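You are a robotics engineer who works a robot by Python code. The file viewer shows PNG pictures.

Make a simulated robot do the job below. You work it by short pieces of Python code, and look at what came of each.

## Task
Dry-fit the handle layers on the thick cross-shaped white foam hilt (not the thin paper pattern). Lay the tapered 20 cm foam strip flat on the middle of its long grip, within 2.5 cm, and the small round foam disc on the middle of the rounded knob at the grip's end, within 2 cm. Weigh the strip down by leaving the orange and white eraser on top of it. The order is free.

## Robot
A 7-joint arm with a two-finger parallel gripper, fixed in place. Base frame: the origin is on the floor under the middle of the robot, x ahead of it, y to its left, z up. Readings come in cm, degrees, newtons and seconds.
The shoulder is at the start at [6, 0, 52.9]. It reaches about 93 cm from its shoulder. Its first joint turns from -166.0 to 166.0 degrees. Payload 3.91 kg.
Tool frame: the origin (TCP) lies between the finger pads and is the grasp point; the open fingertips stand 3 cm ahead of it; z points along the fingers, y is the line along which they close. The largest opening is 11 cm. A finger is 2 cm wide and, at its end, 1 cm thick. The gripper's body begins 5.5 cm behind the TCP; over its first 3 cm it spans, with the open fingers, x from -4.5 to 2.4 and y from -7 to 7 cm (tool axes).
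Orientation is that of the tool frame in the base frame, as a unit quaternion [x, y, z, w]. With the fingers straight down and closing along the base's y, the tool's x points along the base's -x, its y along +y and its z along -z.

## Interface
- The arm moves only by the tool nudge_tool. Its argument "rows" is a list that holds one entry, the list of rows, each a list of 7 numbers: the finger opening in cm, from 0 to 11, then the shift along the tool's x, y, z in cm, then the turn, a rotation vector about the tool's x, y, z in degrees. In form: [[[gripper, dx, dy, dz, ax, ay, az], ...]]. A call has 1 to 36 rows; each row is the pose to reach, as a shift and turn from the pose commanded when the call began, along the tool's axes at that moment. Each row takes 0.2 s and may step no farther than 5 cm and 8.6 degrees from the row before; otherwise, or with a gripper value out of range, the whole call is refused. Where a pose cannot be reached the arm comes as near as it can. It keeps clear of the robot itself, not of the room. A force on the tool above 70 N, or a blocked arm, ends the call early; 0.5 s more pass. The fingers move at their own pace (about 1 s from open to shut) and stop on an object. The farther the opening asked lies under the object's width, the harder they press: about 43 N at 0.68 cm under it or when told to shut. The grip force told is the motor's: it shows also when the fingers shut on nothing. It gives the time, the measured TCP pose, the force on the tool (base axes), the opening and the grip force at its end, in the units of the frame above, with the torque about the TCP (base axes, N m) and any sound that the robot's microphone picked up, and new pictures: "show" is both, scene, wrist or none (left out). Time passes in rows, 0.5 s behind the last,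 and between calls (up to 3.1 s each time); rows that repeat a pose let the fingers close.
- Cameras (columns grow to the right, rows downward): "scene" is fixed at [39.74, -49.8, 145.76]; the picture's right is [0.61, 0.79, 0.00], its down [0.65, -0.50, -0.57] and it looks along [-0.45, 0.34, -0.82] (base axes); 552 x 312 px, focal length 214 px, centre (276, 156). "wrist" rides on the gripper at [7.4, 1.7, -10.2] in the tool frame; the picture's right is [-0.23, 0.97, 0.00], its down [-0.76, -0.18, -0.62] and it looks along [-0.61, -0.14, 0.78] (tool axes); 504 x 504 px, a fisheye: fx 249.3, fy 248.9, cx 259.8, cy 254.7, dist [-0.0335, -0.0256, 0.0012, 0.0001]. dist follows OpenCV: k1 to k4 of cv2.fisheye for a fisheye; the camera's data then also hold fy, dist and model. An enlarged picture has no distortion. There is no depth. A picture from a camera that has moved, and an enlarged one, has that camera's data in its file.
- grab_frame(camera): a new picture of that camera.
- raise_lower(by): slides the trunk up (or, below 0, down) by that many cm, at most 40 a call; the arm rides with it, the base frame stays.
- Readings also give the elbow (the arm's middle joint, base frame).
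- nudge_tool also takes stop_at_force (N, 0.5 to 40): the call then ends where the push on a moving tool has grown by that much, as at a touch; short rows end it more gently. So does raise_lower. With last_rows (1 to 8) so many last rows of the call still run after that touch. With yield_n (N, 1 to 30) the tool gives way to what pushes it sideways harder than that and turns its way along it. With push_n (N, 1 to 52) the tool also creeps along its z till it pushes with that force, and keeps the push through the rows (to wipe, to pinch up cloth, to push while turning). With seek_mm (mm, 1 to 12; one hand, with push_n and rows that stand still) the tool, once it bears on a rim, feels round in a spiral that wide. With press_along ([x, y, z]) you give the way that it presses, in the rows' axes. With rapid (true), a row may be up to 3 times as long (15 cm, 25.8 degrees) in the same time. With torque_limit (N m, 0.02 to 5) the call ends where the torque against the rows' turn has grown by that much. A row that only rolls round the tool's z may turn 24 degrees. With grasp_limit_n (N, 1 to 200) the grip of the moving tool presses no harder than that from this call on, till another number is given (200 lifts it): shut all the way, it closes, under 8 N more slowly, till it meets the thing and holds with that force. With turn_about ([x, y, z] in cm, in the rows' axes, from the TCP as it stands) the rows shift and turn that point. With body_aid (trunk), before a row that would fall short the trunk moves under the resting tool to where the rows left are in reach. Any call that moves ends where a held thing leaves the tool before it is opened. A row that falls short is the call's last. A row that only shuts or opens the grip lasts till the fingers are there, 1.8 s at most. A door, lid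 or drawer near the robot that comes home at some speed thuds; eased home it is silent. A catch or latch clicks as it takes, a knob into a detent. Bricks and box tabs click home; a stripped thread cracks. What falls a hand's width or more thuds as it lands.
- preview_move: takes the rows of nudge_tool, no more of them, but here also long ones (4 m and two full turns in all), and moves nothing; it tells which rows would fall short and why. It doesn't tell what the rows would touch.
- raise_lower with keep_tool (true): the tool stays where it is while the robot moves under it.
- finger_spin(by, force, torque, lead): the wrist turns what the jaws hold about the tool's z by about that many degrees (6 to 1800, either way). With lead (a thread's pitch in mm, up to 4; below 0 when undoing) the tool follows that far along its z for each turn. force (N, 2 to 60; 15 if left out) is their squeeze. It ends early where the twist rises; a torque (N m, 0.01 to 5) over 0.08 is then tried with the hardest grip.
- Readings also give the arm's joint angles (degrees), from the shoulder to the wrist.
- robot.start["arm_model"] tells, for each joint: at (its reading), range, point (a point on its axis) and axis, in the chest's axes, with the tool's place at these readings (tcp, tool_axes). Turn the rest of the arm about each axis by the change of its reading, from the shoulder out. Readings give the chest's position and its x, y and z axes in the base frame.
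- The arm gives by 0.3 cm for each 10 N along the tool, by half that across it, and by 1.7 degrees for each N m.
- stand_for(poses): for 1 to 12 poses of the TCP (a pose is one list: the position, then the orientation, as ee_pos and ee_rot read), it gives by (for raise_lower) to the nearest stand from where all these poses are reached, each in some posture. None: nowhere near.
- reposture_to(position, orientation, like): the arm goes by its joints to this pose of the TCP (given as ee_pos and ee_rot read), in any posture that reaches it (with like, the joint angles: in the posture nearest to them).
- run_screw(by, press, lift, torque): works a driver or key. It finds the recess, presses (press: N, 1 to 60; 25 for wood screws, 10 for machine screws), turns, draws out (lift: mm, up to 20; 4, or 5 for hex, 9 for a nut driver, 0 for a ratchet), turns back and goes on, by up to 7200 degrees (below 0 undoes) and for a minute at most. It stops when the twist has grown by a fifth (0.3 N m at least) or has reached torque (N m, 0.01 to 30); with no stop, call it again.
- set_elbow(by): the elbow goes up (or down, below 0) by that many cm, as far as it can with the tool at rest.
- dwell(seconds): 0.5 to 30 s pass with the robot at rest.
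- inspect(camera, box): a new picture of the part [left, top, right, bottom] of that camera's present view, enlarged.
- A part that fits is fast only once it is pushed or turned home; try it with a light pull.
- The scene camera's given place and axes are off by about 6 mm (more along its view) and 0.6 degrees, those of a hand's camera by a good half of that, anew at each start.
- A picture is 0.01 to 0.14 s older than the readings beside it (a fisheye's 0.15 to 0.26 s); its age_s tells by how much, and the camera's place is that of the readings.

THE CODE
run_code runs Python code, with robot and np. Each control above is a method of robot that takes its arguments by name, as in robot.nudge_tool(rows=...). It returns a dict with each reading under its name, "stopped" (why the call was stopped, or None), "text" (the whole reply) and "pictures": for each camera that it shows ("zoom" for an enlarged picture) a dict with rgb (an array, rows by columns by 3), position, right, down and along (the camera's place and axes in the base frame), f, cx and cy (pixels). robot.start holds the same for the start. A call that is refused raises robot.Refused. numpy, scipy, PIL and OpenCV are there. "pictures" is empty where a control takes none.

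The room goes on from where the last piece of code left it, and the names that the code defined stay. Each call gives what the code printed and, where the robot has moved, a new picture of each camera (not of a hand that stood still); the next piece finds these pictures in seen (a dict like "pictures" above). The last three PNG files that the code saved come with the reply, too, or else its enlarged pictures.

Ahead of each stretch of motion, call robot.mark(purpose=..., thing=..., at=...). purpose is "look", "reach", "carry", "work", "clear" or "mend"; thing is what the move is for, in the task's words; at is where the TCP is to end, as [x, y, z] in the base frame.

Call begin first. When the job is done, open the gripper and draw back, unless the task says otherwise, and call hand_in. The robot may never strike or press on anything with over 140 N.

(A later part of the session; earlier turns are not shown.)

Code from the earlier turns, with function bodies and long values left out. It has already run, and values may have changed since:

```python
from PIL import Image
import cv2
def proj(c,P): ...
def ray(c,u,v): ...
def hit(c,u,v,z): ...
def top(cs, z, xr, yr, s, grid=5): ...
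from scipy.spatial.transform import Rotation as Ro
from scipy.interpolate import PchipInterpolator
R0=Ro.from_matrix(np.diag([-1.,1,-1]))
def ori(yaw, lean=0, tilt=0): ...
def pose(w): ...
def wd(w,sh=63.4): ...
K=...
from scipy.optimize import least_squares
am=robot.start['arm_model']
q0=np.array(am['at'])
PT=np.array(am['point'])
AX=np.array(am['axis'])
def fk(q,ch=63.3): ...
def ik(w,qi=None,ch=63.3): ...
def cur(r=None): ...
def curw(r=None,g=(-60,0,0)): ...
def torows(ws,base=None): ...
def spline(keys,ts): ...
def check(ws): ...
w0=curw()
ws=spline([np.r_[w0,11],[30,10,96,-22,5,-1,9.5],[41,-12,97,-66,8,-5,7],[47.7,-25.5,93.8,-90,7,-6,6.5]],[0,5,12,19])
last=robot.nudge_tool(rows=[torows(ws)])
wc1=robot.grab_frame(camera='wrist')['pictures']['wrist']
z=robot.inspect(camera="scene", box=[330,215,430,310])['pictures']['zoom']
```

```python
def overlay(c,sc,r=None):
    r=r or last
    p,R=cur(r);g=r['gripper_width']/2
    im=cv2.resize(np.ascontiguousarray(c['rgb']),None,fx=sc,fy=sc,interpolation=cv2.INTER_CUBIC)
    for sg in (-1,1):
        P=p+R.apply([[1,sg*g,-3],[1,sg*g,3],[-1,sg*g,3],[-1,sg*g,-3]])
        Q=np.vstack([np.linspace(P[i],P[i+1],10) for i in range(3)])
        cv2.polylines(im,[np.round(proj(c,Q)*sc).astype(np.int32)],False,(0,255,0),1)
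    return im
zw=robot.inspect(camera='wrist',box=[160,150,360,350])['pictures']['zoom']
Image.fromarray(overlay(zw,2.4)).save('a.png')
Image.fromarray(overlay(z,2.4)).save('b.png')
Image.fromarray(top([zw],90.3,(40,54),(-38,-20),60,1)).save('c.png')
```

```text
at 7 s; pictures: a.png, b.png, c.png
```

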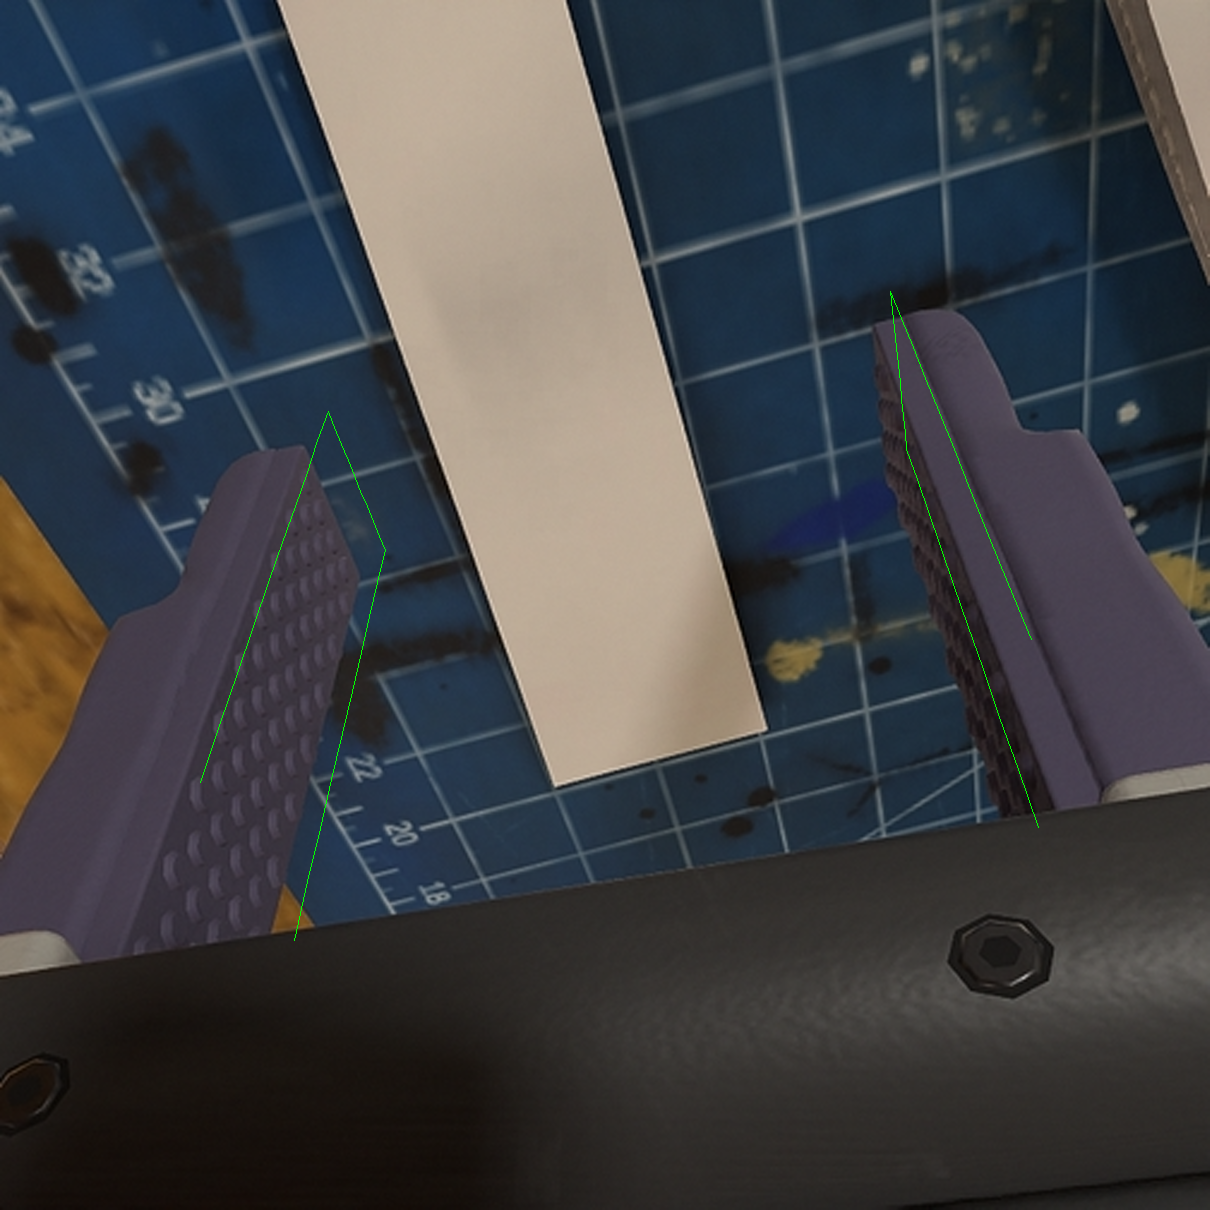

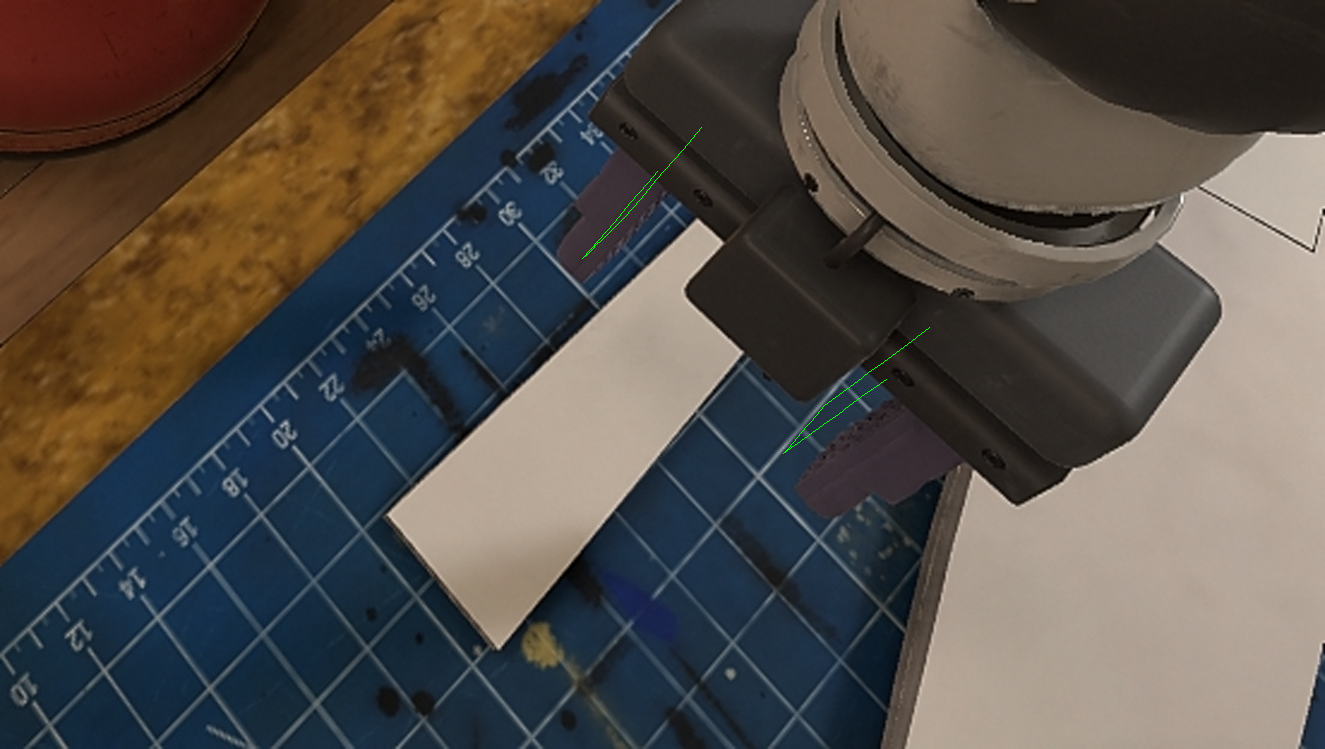

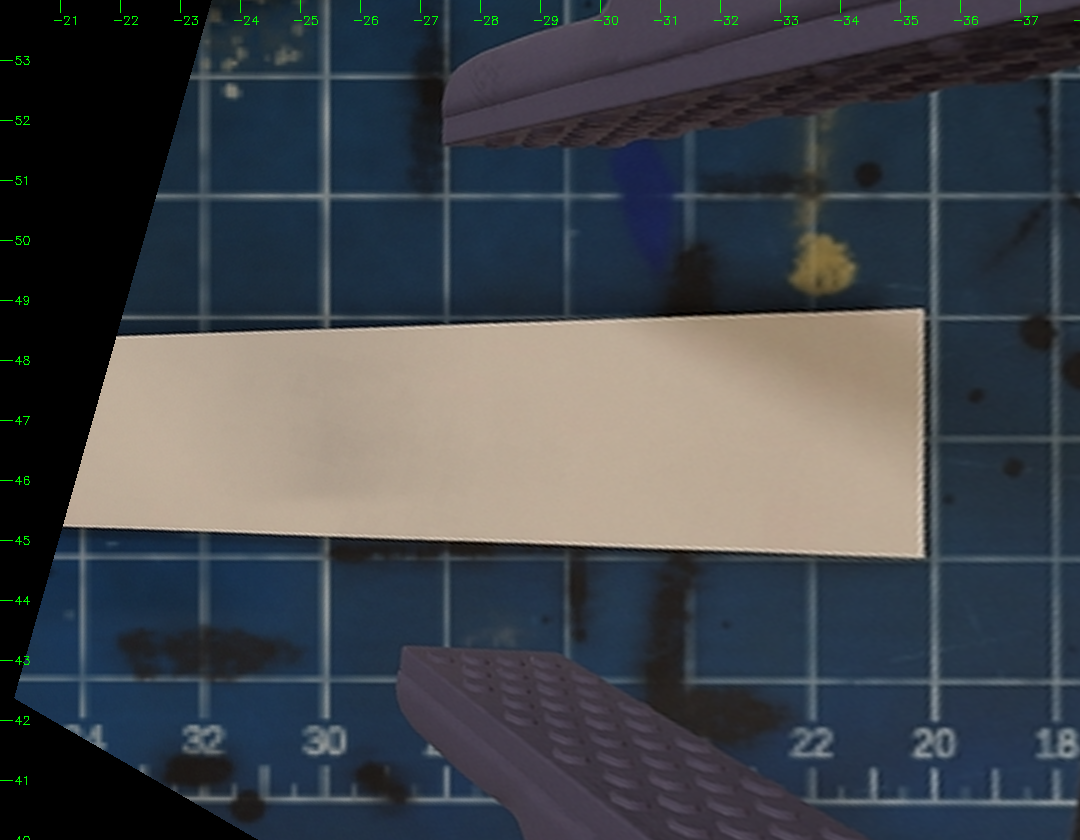

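```python
def fix(c,r=None):
    c=dict(c);p,R=cur(r);c['position']=c['position']+R.apply([0.3,0.3,0]);return c
w0=curw()
ws=list(spline([np.r_[w0,6.5],[47.1,-25.2,91.1,-90,0.3,-6,5.2]],[0,5]))
for zz in np.arange(90.98,89.85,-0.12): ws.append(np.array([47.1,-25.2,zz,-90,0.3,-6,5.2]))
for w in ws: w[6]=5.2
check(ws)
robot.mark(purpose="reach",thing="tapered foam strip",at=[47.1,-24.9,93.4])
last=robot.nudge_tool(rows=[torows(ws)],stop_at_force=3.5)
print(last['text'],curw())
zw=fix(robot.inspect(camera='wrist',box=[180,160,340,320])['pictures']['zoom'])
Image.fromarray(overlay(zw,2.0)).save('a.png')
z=robot.inspect(camera="scene", box=[335,235,427,287])['pictures']['zoom']
Image.fromarray(z['rgb']).resize((1104,624),Image.BICUBIC).save('b.png')
```

```text
[ 47.6 -25.4  93.6 -90.1   6.4  -6.2   5.2] step 0.3 0.7 q4 42 q6 109 q7 59 e 0.00
[ 47.5 -25.4  92.9 -90.1   4.7  -6.2   5.2] step 0.7 1.7 q4 43 q6 110 q7 59 e 0.00
[ 47.3 -25.3  92.1 -90.    2.7  -6.1   5.2] step 0.8 2.0 q4 44 q6 110 q7 59 e 0.00
[ 47.2 -25.2  91.4 -90.    1.   -6.    5.2] step 0.7 1.7 q4 46 q6 110 q7 59 e 0.00
[ 47.1 -25.2  91.1 -90.    0.3  -6.    5.2] step 0.3 0.7 q4 46 q6 110 q7 59 e 0.00
[ 47.1 -25.2  91.  -90.    0.3  -6.    5.2] step 0.1 0.0 q4 46 q6 110 q7 59 e 0.00
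[ 47.1 -25.2  90.9 -90.    0.3  -6.    5.2] step 0.1 0.0 q4 47 q6 110 q7 59 e 0.00
[ 47.1 -25.2  90.7 -90.    0.3  -6.    5.2] step 0.1 0.0 q4 47 q6 109 q7 59 e 0.00
[ 47.1 -25.2  90.6 -90.    0.3  -6.    5.2] step 0.1 0.0 q4 48 q6 109 q7 59 e 0.00
[ 47.1 -25.2  90.5 -90.    0.3  -6.    5.2] step 0.1 0.0 q4 48 q6 109 q7 59 e 0.00
[ 47.1 -25.2  90.4 -90.    0.3  -6.    5.2] step 0.1 0.0 q4 49 q6 109 q7 59 e 0.00
[ 47.1 -25.2  90.3 -90.    0.3  -6.    5.2] step 0.1 0.0 q4 49 q6 108 q7 59 e 0.00
[ 47.1 -25.2  90.1 -90.    0.3  -6.    5.2] step 0.1 0.0 q4 50 q6 108 q7 59 e 0.00
[ 47.1 -25.2  90.  -90.    0.3  -6.    5.2] step 0.1 0.0 q4 50 q6 108 q7 59 e 0.00
[ 47.1 -25.2  89.9 -90.    0.3  -6.    5.2] step 0.1 0.0 q4 50 q6 107 q7 59 e 0.00
every row is in reach
time: 10.6
ee_pos: [46.89, -24.83, 93.42]
ee_rot: [0.708, 0.704, -0.036, 0.037]
contact_force: [-0.2, 0.7, 0.1]
torque: [0.04, 0.01, 0.03]
gripper_width: 5.24
finger_force: 0.2
joint angles: [14.1, 20.5, -26.3, 48.8, 4.7, 108.8, 53.2]
elbow: [21.18, -5.72, 97.34]
joints allow a turn about the tool's z of: [130.0, -230.0]
trunk travel left (down, up): [-19.0, 0.0]
chest position: [0.05, -0.15, 63.37]
chest axes: [[1.0, 0.0, -0.0018], [0.0, 1.0, 0.0], [0.0018, 0.0, 1.0]]
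stopped in row 14: the force on the tool changed by as much as was asked; the commanded pose now lies on the row's line, as far along as the tool got [ 46.89 -25.14  90.44 -90.32   0.1   -5.92]
at 11 s; pictures: scene, wrist, a.png, b.png
```

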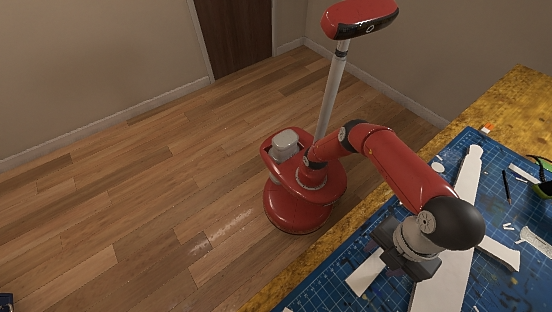

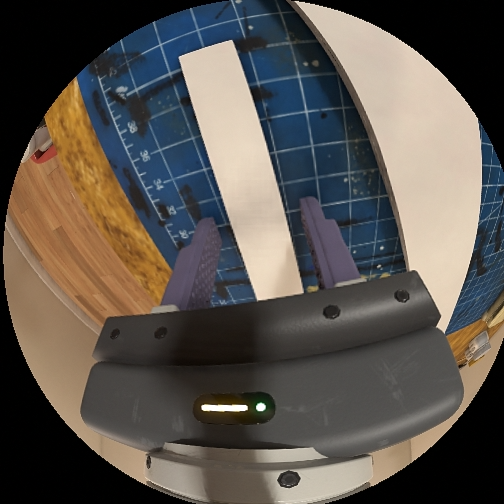

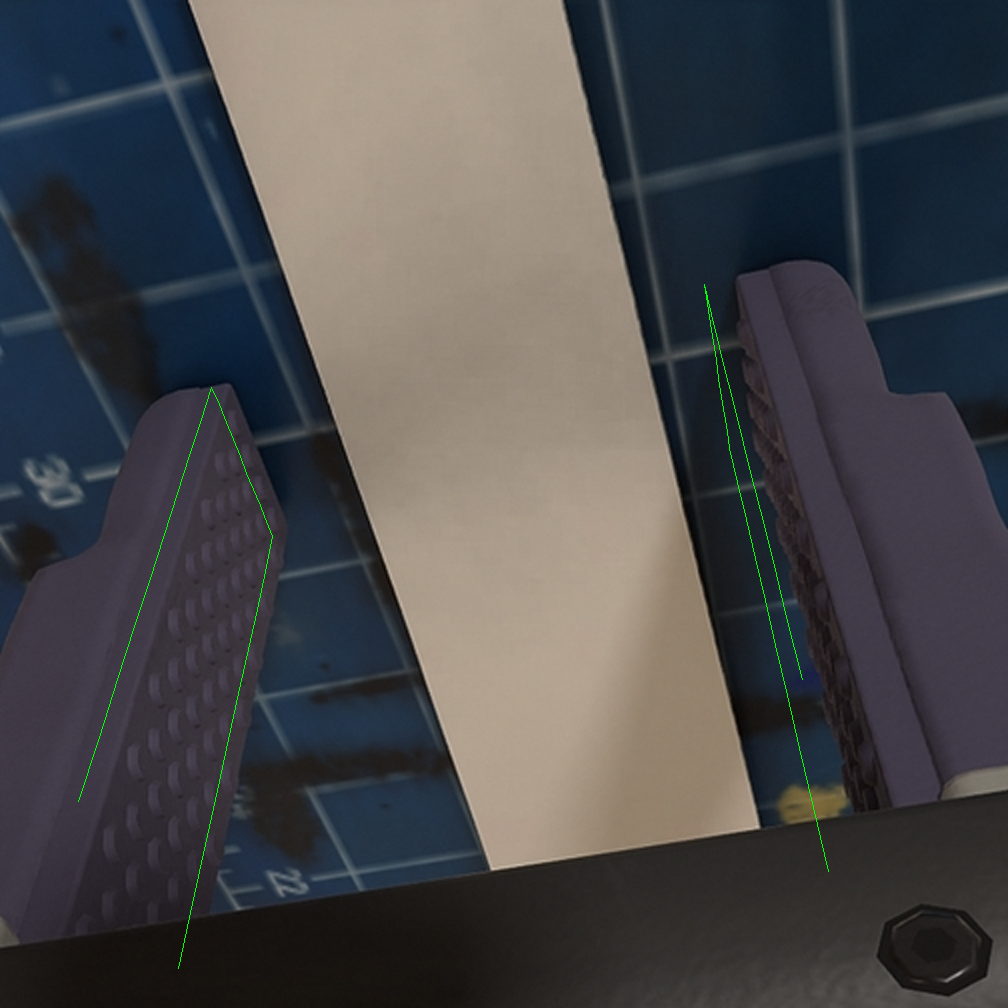

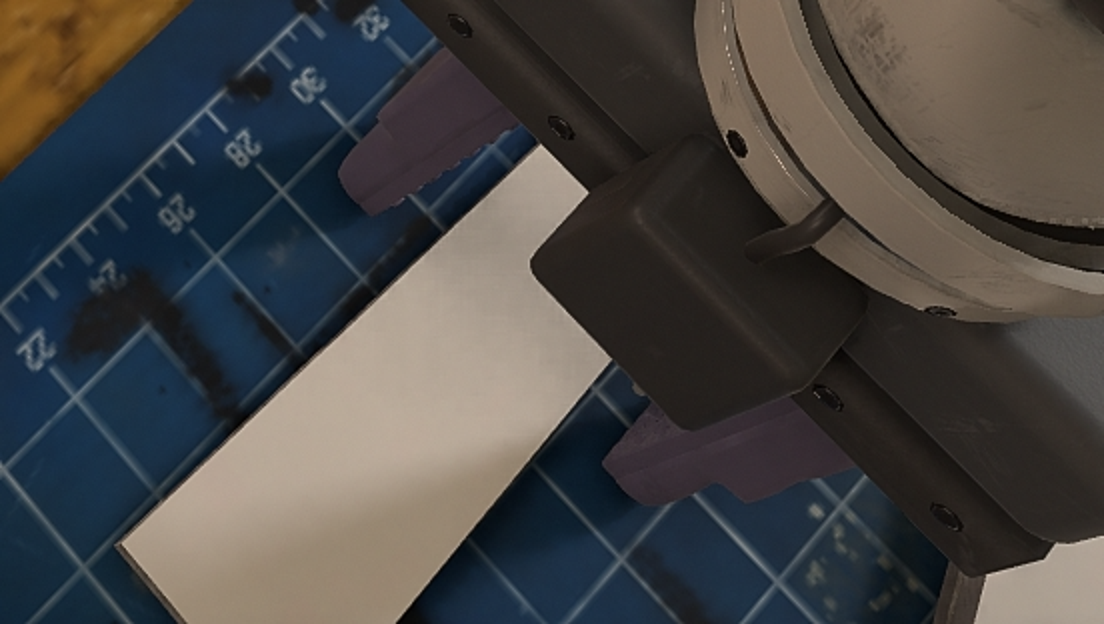

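```python
last=robot.nudge_tool(rows=[[[0,0,0,0,0,0,0]]],grasp_limit_n=15)
print(last['text'],curw())
wg=curw();rg=last
zw=robot.inspect(camera='wrist',box=[180,160,340,320])['pictures']['zoom']
Image.fromarray(overlay(zw,2.0)).save('a.png')
wc2=robot.grab_frame(camera='wrist')['pictures']['wrist']
Image.fromarray(top([wc2],90.8,(38,56),(-38,-10),40,2)).save('b.png')
```

```text
time: 12.5
ee_pos: [46.9, -24.86, 93.41]
ee_rot: [0.705, 0.707, -0.035, 0.037]
contact_force: [0.7, 0.4, 1.3]
mean force: [-0.11, -0.06, 0.76]
torque: [0.0, -0.09, 0.03]
gripper_width: 3.35
finger_force: 12.6
joint angles: [14.2, 20.5, -26.3, 48.9, 4.9, 108.6, 52.8]
elbow: [21.18, -5.72, 97.34]
joints allow a turn about the tool's z of: [130.0, -230.0]
trunk travel left (down, up): [-19.0, 0.0]
chest position: [0.04, -0.15, 63.38]
chest axes: [[1.0, 0.0, -0.0018], [0.0, 1.0, -0.0001], [0.0018, 0.0001, 1.0]] [ 46.91 -25.17  90.43 -89.83   0.15  -5.84]
at 13 s; pictures: scene, wrist, a.png, b.png
```

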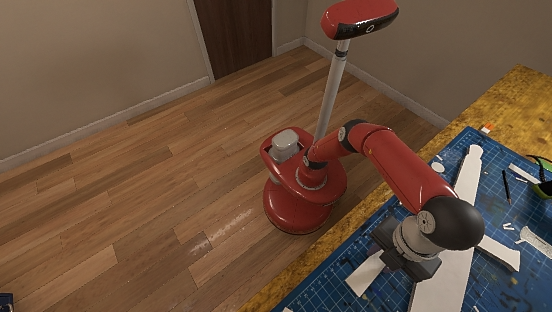

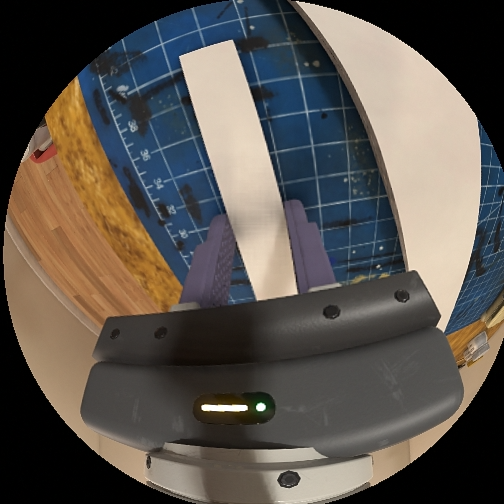

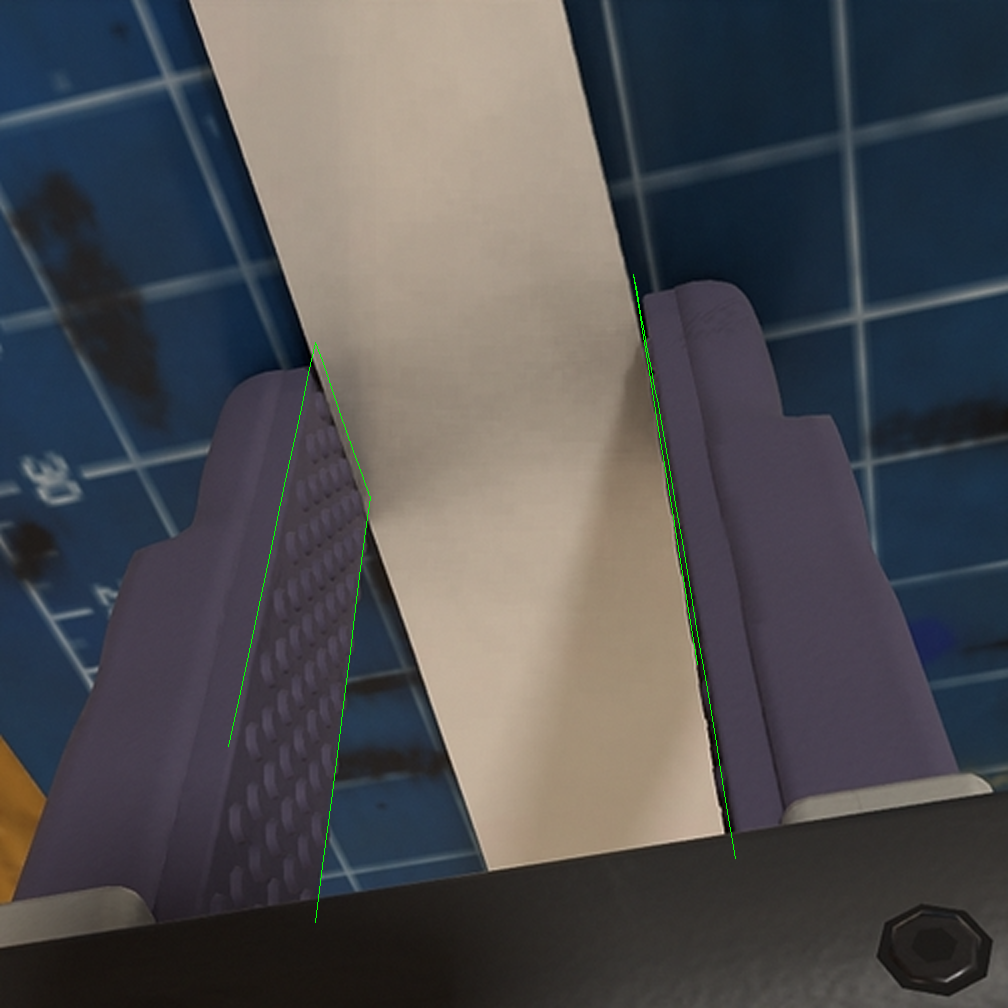

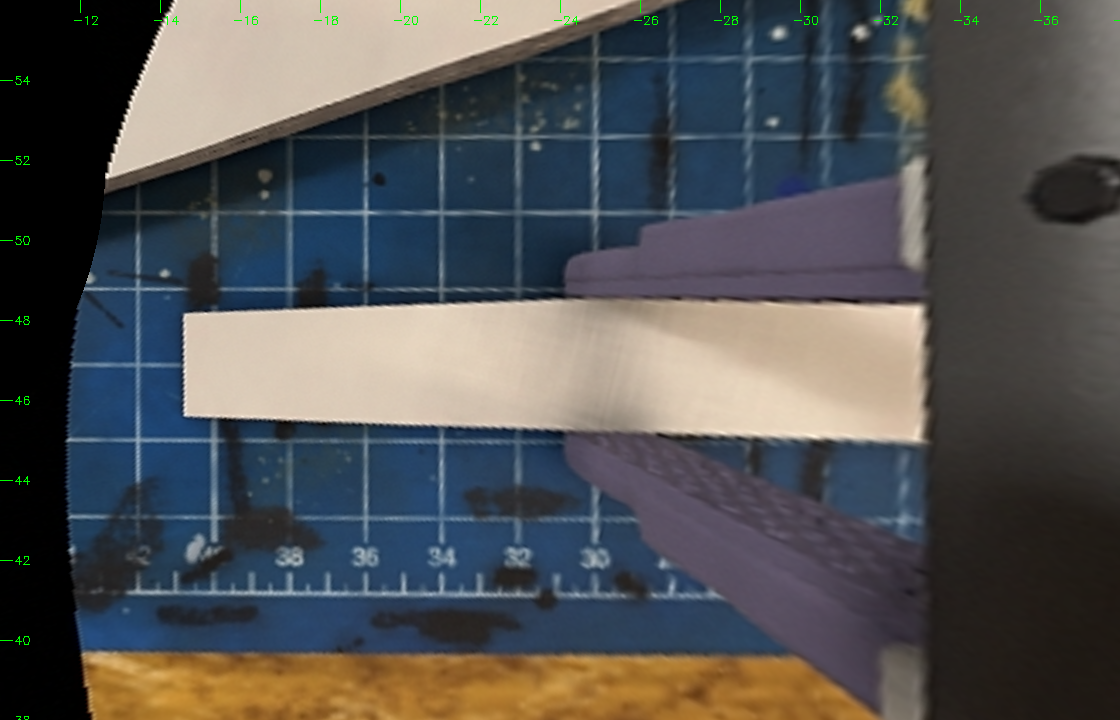

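```python
def ori(yaw,lean=0,tilt=0):
    return Ro.from_euler('z',yaw+90,degrees=True)*Ro.from_euler('y',-lean,degrees=True)*Ro.from_euler('z',-90,degrees=True)*R0*Ro.from_euler('y',tilt,degrees=True)
w0=curw()
ws=spline([np.r_[w0,0],[46.9,-24.6,93.2,-89.8,7,-5.9,0],[47.3,-17,94.6,-86,9,-5.9,0],[49,1,94.6,-77.5,9,-5.9,0],[49.85,8.8,93.3,-74.4,6,-5.9,0]],[0,4,8,13,18])
check(ws)
robot.mark(purpose="carry",thing="tapered foam strip",at=[49.7,9.1,95.0])
last=robot.nudge_tool(rows=[torows(ws)])
print(last['text'],curw())
wc3=robot.grab_frame(camera='wrist')['pictures']['wrist']
Image.fromarray(top([wc3],91.8,(38,62),(-8,28),34,2)).save('a.png')
z=robot.inspect(camera="scene", box=[400,135,552,245])['pictures']['zoom']
Image.fromarray(z['rgb']).resize((1104,624),Image.BICUBIC).save('b.png')
```

```text
[ 46.9 -25.1  90.8 -89.8   1.1  -5.8   0. ] step 0.4 0.9 q4 49 q6 108 q7 59 e 0.00
[ 46.9 -25.   91.6 -89.8   3.2  -5.9   0. ] step 0.8 2.1 q4 49 q6 107 q7 59 e 0.00
[ 46.9 -24.8  92.5 -89.8   5.5  -5.9   0. ] step 0.9 2.3 q4 48 q6 107 q7 59 e 0.00
[ 46.9 -24.6  93.2 -89.8   7.   -5.9   0. ] step 0.7 1.5 q4 48 q6 106 q7 59 e 0.00
[ 46.9 -23.7  93.7 -89.4   7.7  -5.9   0. ] step 1.0 0.8 q4 49 q6 106 q7 60 e 0.00
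[ 47.  -21.9  94.1 -88.5   8.4  -5.9   0. ] step 1.9 1.1 q4 50 q6 106 q7 61 e 0.00
[ 47.2 -19.5  94.5 -87.3   8.8  -5.9   0. ] step 2.4 1.3 q4 52 q6 105 q7 63 e 0.00
[ 47.3 -17.   94.6 -86.    9.   -5.9   0. ] step 2.5 1.3 q4 54 q6 105 q7 65 e 0.00
[ 47.5 -13.9  94.6 -84.5   9.   -5.9   0. ] step 3.1 1.5 q4 56 q6 104 q7 67 e 0.00
[ 47.9  -9.9  94.6 -82.6   9.   -5.9   0. ] step 4.0 1.9 q4 58 q6 104 q7 70 e 0.00
[ 48.3  -5.7  94.6 -80.6   9.   -5.9   0. ] step 4.2 2.0 q4 59 q6 104 q7 74 e 0.00
[ 48.7  -1.9  94.6 -78.8   9.   -5.9   0. ] step 3.9 1.8 q4 58 q6 104 q7 78 e 0.00
[ 49.    1.   94.6 -77.5   9.   -5.9   0. ] step 2.9 1.3 q4 57 q6 105 q7 80 e 0.00
[ 49.2   3.2  94.5 -76.6   8.7  -5.9   0. ] step 2.2 1.0 q4 56 q6 105 q7 82 e 0.00
[ 49.5   5.3  94.1 -75.8   7.9  -5.9   0. ] step 2.2 1.1 q4 55 q6 106 q7 84 e 0.00
[ 49.7   7.1  93.8 -75.1   7.1  -5.9   0. ] step 1.8 1.1 q4 54 q6 107 q7 86 e 0.00
[ 49.8   8.3  93.4 -74.6   6.3  -5.9   0. ] step 1.3 0.9 q4 53 q6 108 q7 87 e 0.00
[ 49.8   8.8  93.3 -74.4   6.   -5.9   0. ] step 0.5 0.4 q4 53 q6 108 q7 87 e 0.00
every row is in reach
time: 17.2
ee_pos: [49.62, 8.94, 96.41]
ee_rot: [0.606, 0.792, 0.01, 0.072]
contact_force: [0.0, -0.2, -0.3]
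torque: [0.0, 0.0, -0.02]
gripper_width: 3.34
finger_force: 12.8
joint angles: [-19.6, 13.1, -8.1, 52.7, -3.6, 107.8, 85.5]
elbow: [17.75, 3.58, 98.91]
joints allow a turn about the tool's z of: [90.0, -260.0]
trunk travel left (down, up): [-19.0, 0.0]
chest position: [0.07, 0.0, 63.51]
chest axes: [[1.0, 0.0, -0.0017], [0.0, 1.0, -0.0016], [0.0017, 0.0016, 1.0]] [ 50.     8.73  93.44 -74.54   5.92  -5.88]
at 17 s; pictures: scene, wrist, a.png, b.png
```

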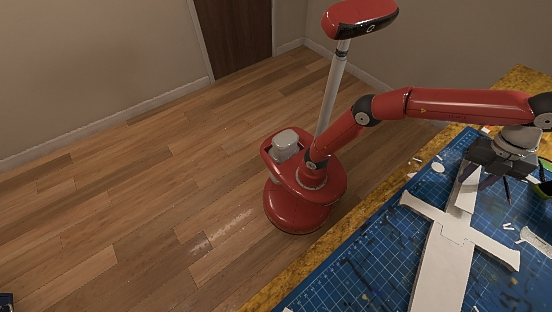

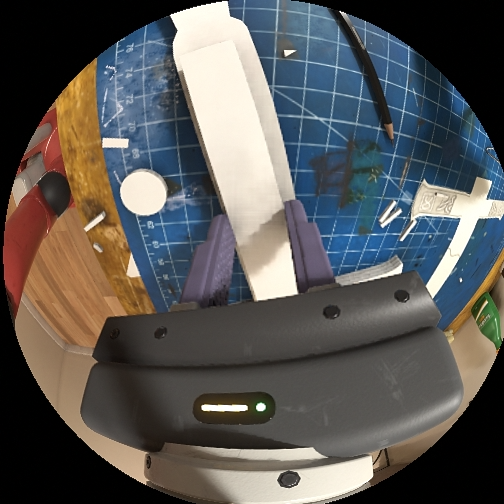

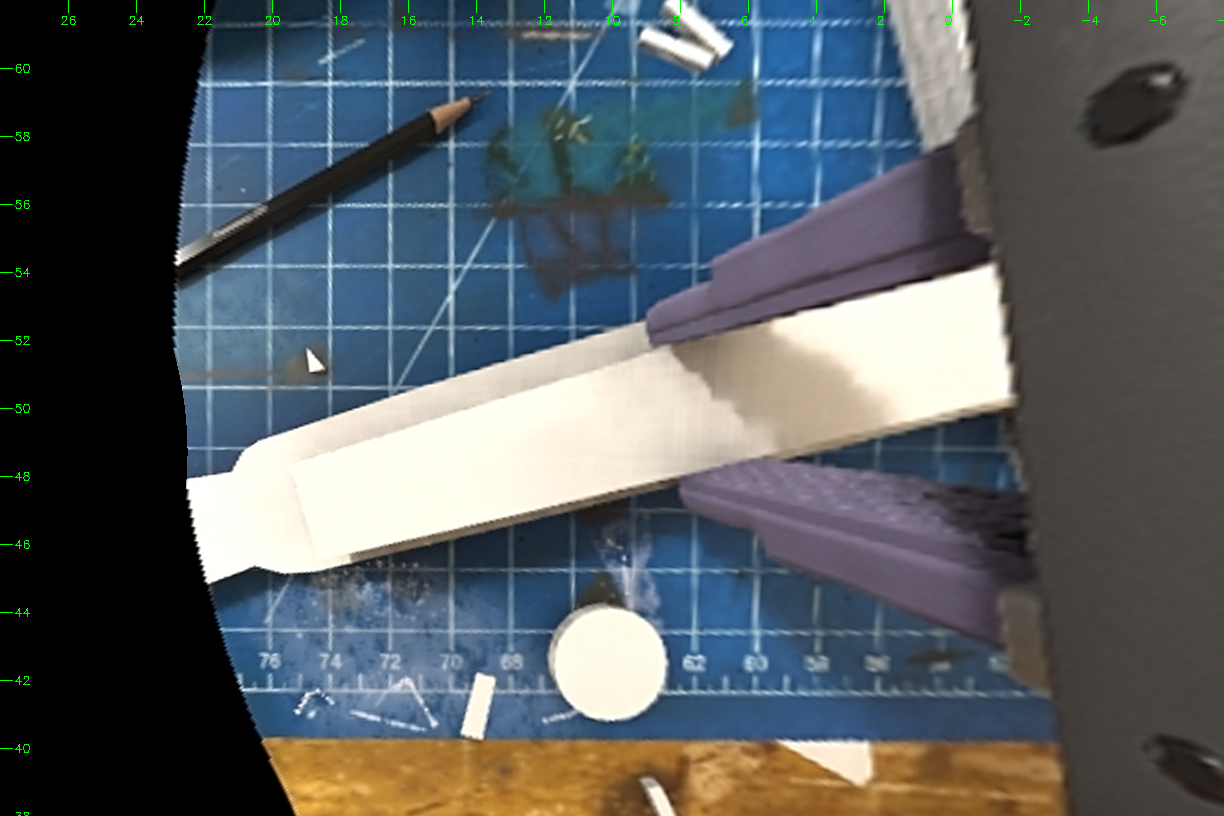

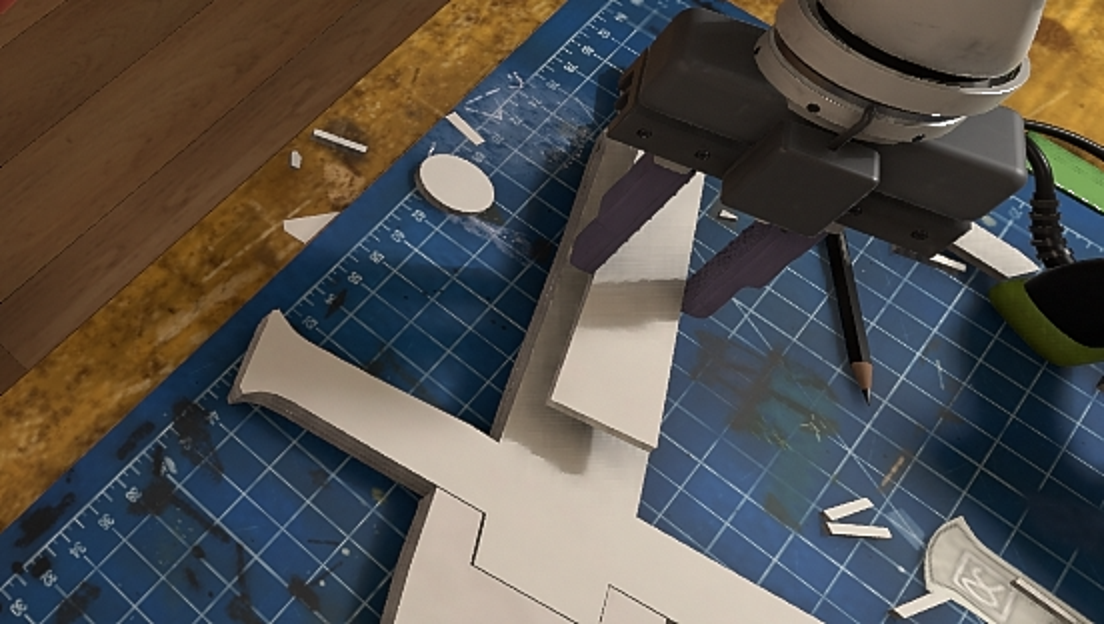

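```python
Image.fromarray(top([wc3],90.8,(36,52),(2,18),50,1)).save('c.png')
w0=curw()
ws=list(spline([np.r_[w0,0],[50.3,8.65,92.3,-74.3,2.2,-5.9,0]],[0,4]))
for zz in np.arange(92.18,91.4,-0.12): ws.append(np.array([50.3,8.65,zz,-74.3,2.2,-5.9,0]))
check(ws)
robot.mark(purpose="carry",thing="tapered foam strip",at=[50.1,8.9,95.0])
last=robot.nudge_tool(rows=[torows(ws)],stop_at_force=3)
print(last['text'],curw())
wc4=robot.grab_frame(camera='wrist')['pictures']['wrist']
Image.fromarray(top([wc4],91.8,(38,62),(-8,28),34,2)).save('a.png')
z=robot.inspect(camera="scene", box=[420,165,512,225])['pictures']['zoom']
Image.fromarray(z['rgb']).resize((1104,624),Image.BICUBIC).save('b.png')
```

```text
[ 50.    8.7  93.3 -74.5   5.3  -5.9   0. ] step 0.2 0.6 q4 52 q6 108 q7 87 e 0.00
[ 50.1   8.7  92.9 -74.4   4.1  -5.9   0. ] step 0.4 1.3 q4 52 q6 109 q7 87 e 0.00
[ 50.3   8.7  92.5 -74.3   2.8  -5.9   0. ] step 0.4 1.3 q4 51 q6 110 q7 86 e 0.00
[ 50.3   8.6  92.3 -74.3   2.2  -5.9   0. ] step 0.2 0.6 q4 51 q6 111 q7 86 e 0.00
[ 50.3   8.6  92.2 -74.3   2.2  -5.9   0. ] step 0.1 0.0 q4 51 q6 111 q7 86 e 0.00
[ 50.3   8.6  92.1 -74.3   2.2  -5.9   0. ] step 0.1 0.0 q4 52 q6 110 q7 86 e 0.00
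[ 50.3   8.6  91.9 -74.3   2.2  -5.9   0. ] step 0.1 0.0 q4 52 q6 110 q7 86 e 0.00
[ 50.3   8.6  91.8 -74.3   2.2  -5.9   0. ] step 0.1 0.0 q4 53 q6 110 q7 86 e 0.00
[ 50.3   8.6  91.7 -74.3   2.2  -5.9   0. ] step 0.1 0.0 q4 53 q6 109 q7 87 e 0.00
[ 50.3   8.6  91.6 -74.3   2.2  -5.9   0. ] step 0.1 0.0 q4 53 q6 109 q7 87 e 0.00
[ 50.3   8.6  91.5 -74.3   2.2  -5.9   0. ] step 0.1 0.0 q4 54 q6 109 q7 87 e 0.00
every row is in reach
time: 19.3
ee_pos: [50.06, 9.0, 95.09]
ee_rot: [0.604, 0.795, -0.012, 0.053]
contact_force: [1.0, 0.0, 0.5]
torque: [0.01, -0.01, 0.01]
gripper_width: 3.34
finger_force: 12.4
joint angles: [-19.2, 15.1, -8.1, 52.4, -3.5, 109.6, 84.6]
elbow: [18.67, 3.94, 98.66]
joints allow a turn about the tool's z of: [90.0, -260.0]
trunk travel left (down, up): [-19.0, 0.0]
chest position: [0.08, 0.0, 63.51]
chest axes: [[1.0, 0.0, -0.0018], [0.0, 1.0, -0.0016], [0.0018, 0.0016, 1.0]]
stopped in row 8: the force on the tool changed by as much as was asked; the commanded pose now lies on the row's line, as far along as the tool got [ 50.27   8.75  92.11 -74.32   2.58  -5.68]
at 19 s; pictures: scene, wrist, c.png, a.png, b.png
```

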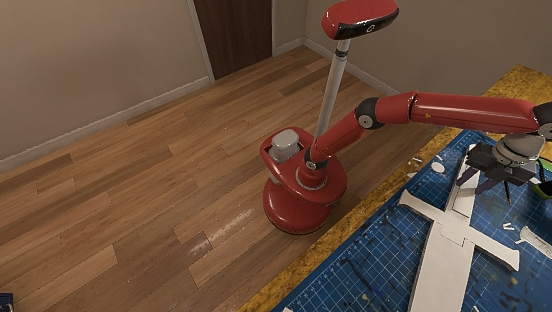

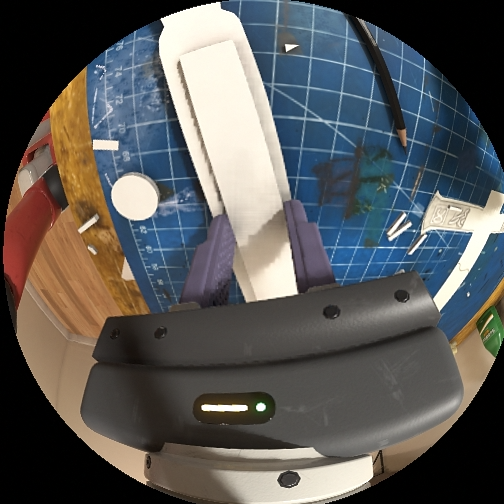

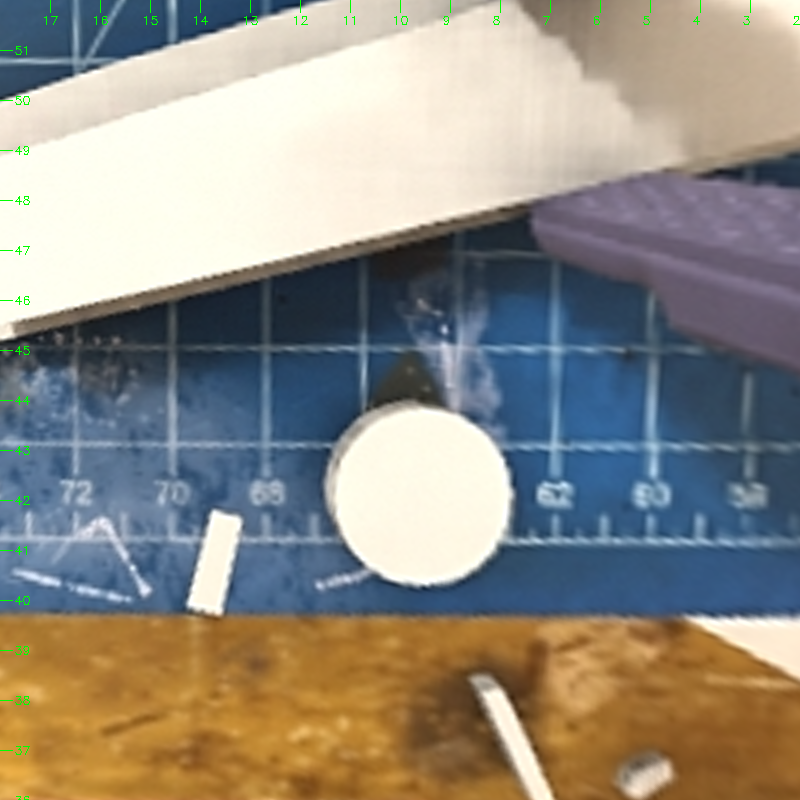

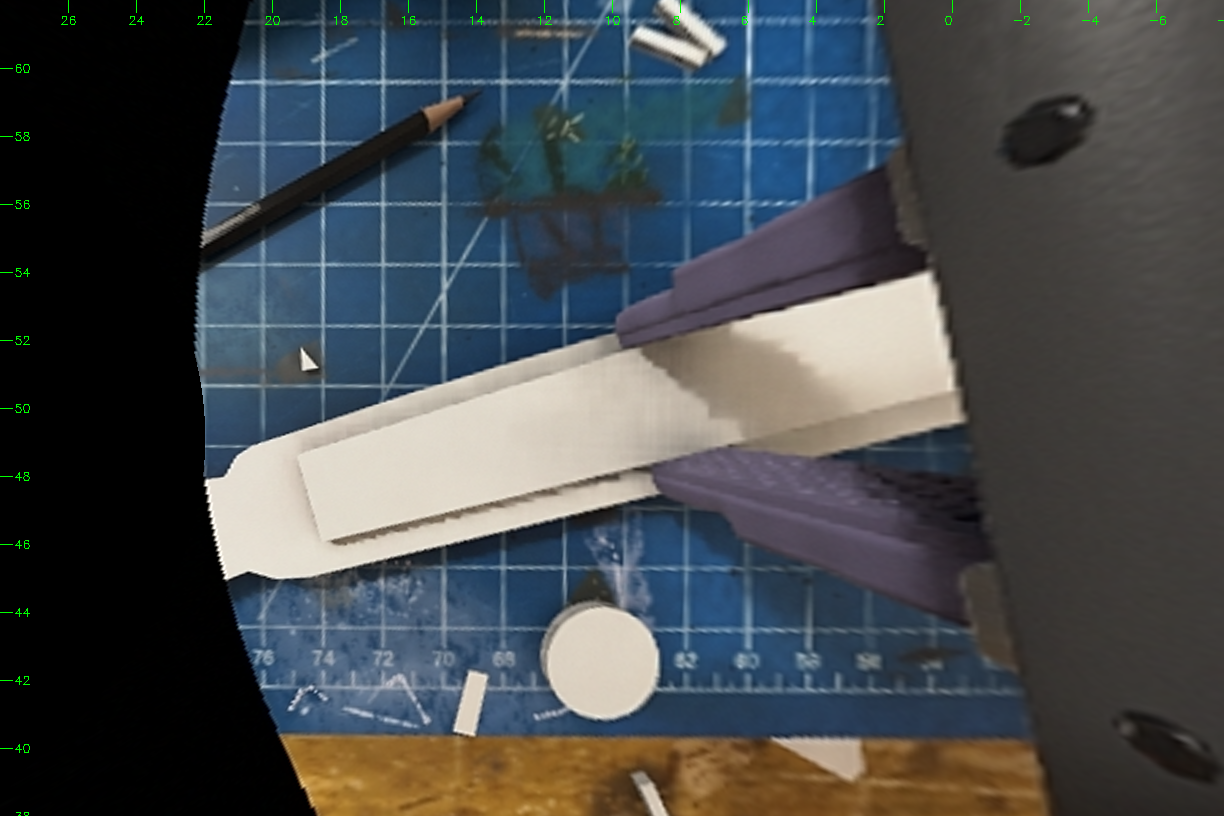

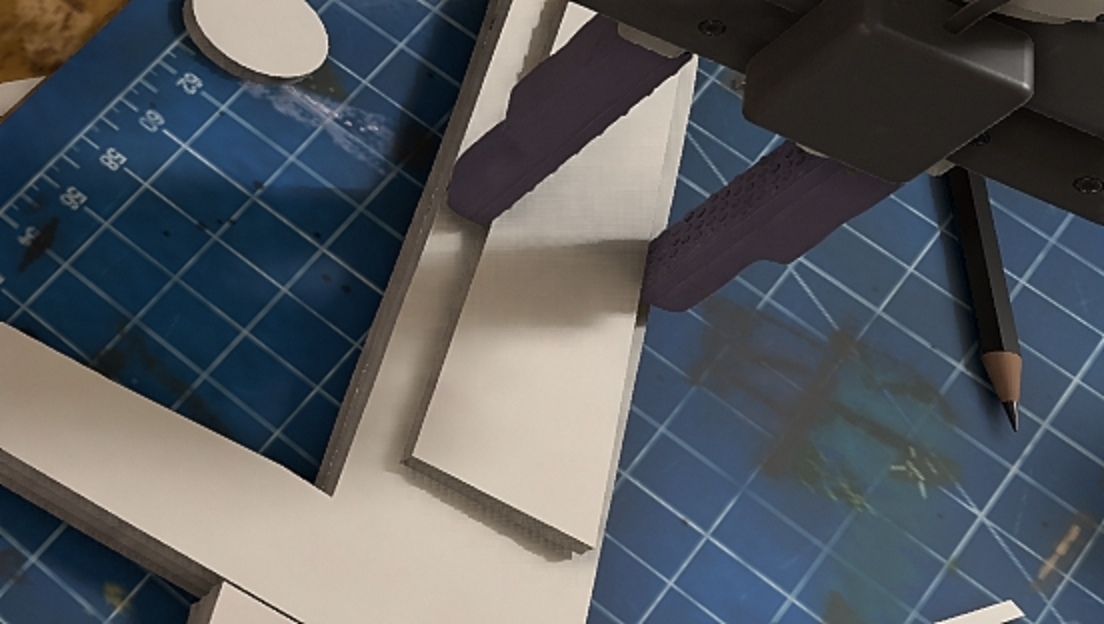

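```python
w0=curw()
robot.mark(purpose="clear",thing="tapered foam strip",at=[49.8,9.0,96.6])
w1=w0.copy();w1[2]+=0.03
w2=w0.copy();w2[2]+=1.7;w2[4]=6
ws=[np.r_[w1,5.4]]+list(spline([np.r_[w1,5.4],np.r_[w2,5.4]],[0,3]))
rows=torows(ws);rows[0]=[5.4,0,0,0,0,0,0]
last=robot.nudge_tool(rows=[rows])
print(last['stopped'],last['gripper_width'],curw())
w0=curw()
robot.mark(purpose="reach",thing="small round foam disc",at=[42.1,9.5,93.4])
ws=spline([np.r_[w0,5.4],[46.3,9.2,94.3,-79,4,-1,5.4],[42.6,9.65,93.2,-84,0.7,4,5.4],[42.1,9.7,91.1,-85,0,5,5.4]],[0,3,6,9])
check(ws)
last=robot.nudge_tool(rows=[torows(ws)])
print(last['text'],curw())
wc5=robot.grab_frame(camera='wrist')['pictures']['wrist']
Image.fromarray(top([wc5],90.85,(36,54),(2,22),50,1)).save('a.png')
z=robot.inspect(camera="scene", box=[400,135,520,225])['pictures']['zoom']
Image.fromarray(z['rgb']).resize((1104,624),Image.BICUBIC).save('b.png')
```

```text
None 5.43 [ 50.22   8.69  93.61 -74.4    5.61  -5.68]
[ 49.5   8.8  93.8 -75.2   5.4  -4.8   5.4] step 0.7 1.2 q4 52 q6 109 q7 88 e 0.00
[ 47.9   9.   94.1 -77.1   4.7  -2.9   5.4] step 1.6 2.6 q4 54 q6 110 q7 90 e 0.00
[ 46.3   9.2  94.3 -79.    4.   -1.    5.4] step 1.5 2.7 q4 56 q6 111 q7 92 e 0.00
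[ 44.8   9.4  94.1 -80.9   2.9   0.9   5.4] step 1.4 2.8 q4 59 q6 111 q7 95 e 0.00
[ 43.4   9.6  93.7 -82.8   1.6   2.8   5.4] step 1.4 3.0 q4 62 q6 111 q7 97 e 0.00
[ 42.6   9.6  93.2 -84.    0.7   4.    5.4] step 0.9 1.9 q4 65 q6 110 q7 98 e 0.00
[ 42.3   9.7  92.4 -84.5   0.3   4.5   5.4] step 0.8 0.8 q4 67 q6 109 q7 98 e 0.00
[ 42.2   9.7  91.5 -84.9   0.1   4.9   5.4] step 0.9 0.6 q4 70 q6 107 q7 99 e 0.00
[ 42.1   9.7  91.1 -85.    0.    5.    5.4] step 0.4 0.2 q4 71 q6 106 q7 99 e 0.00
every row is in reach
time: 22.9
ee_pos: [42.28, 9.52, 94.04]
ee_rot: [0.674, 0.738, 0.029, -0.029]
contact_force: [-0.4, 0.5, 1.4]
torque: [-0.01, 0.02, 0.02]
gripper_width: 5.43
finger_force: 0.2
joint angles: [-19.5, 2.0, -8.0, 70.8, 5.1, 106.3, 97.7]
elbow: [10.92, 1.11, 100.47]
joints allow a turn about the tool's z of: [70.0, -270.0]
trunk travel left (down, up): [-19.0, 0.0]
chest position: [0.04, -0.01, 63.51]
chest axes: [[1.0, 0.0, -0.0012], [0.0, 1.0, -0.0014], [0.0012, 0.0014, 1.0]] [ 42.27   9.77  91.05 -84.82   0.21   4.69]
at 23 s; pictures: scene, wrist, a.png, b.png
```

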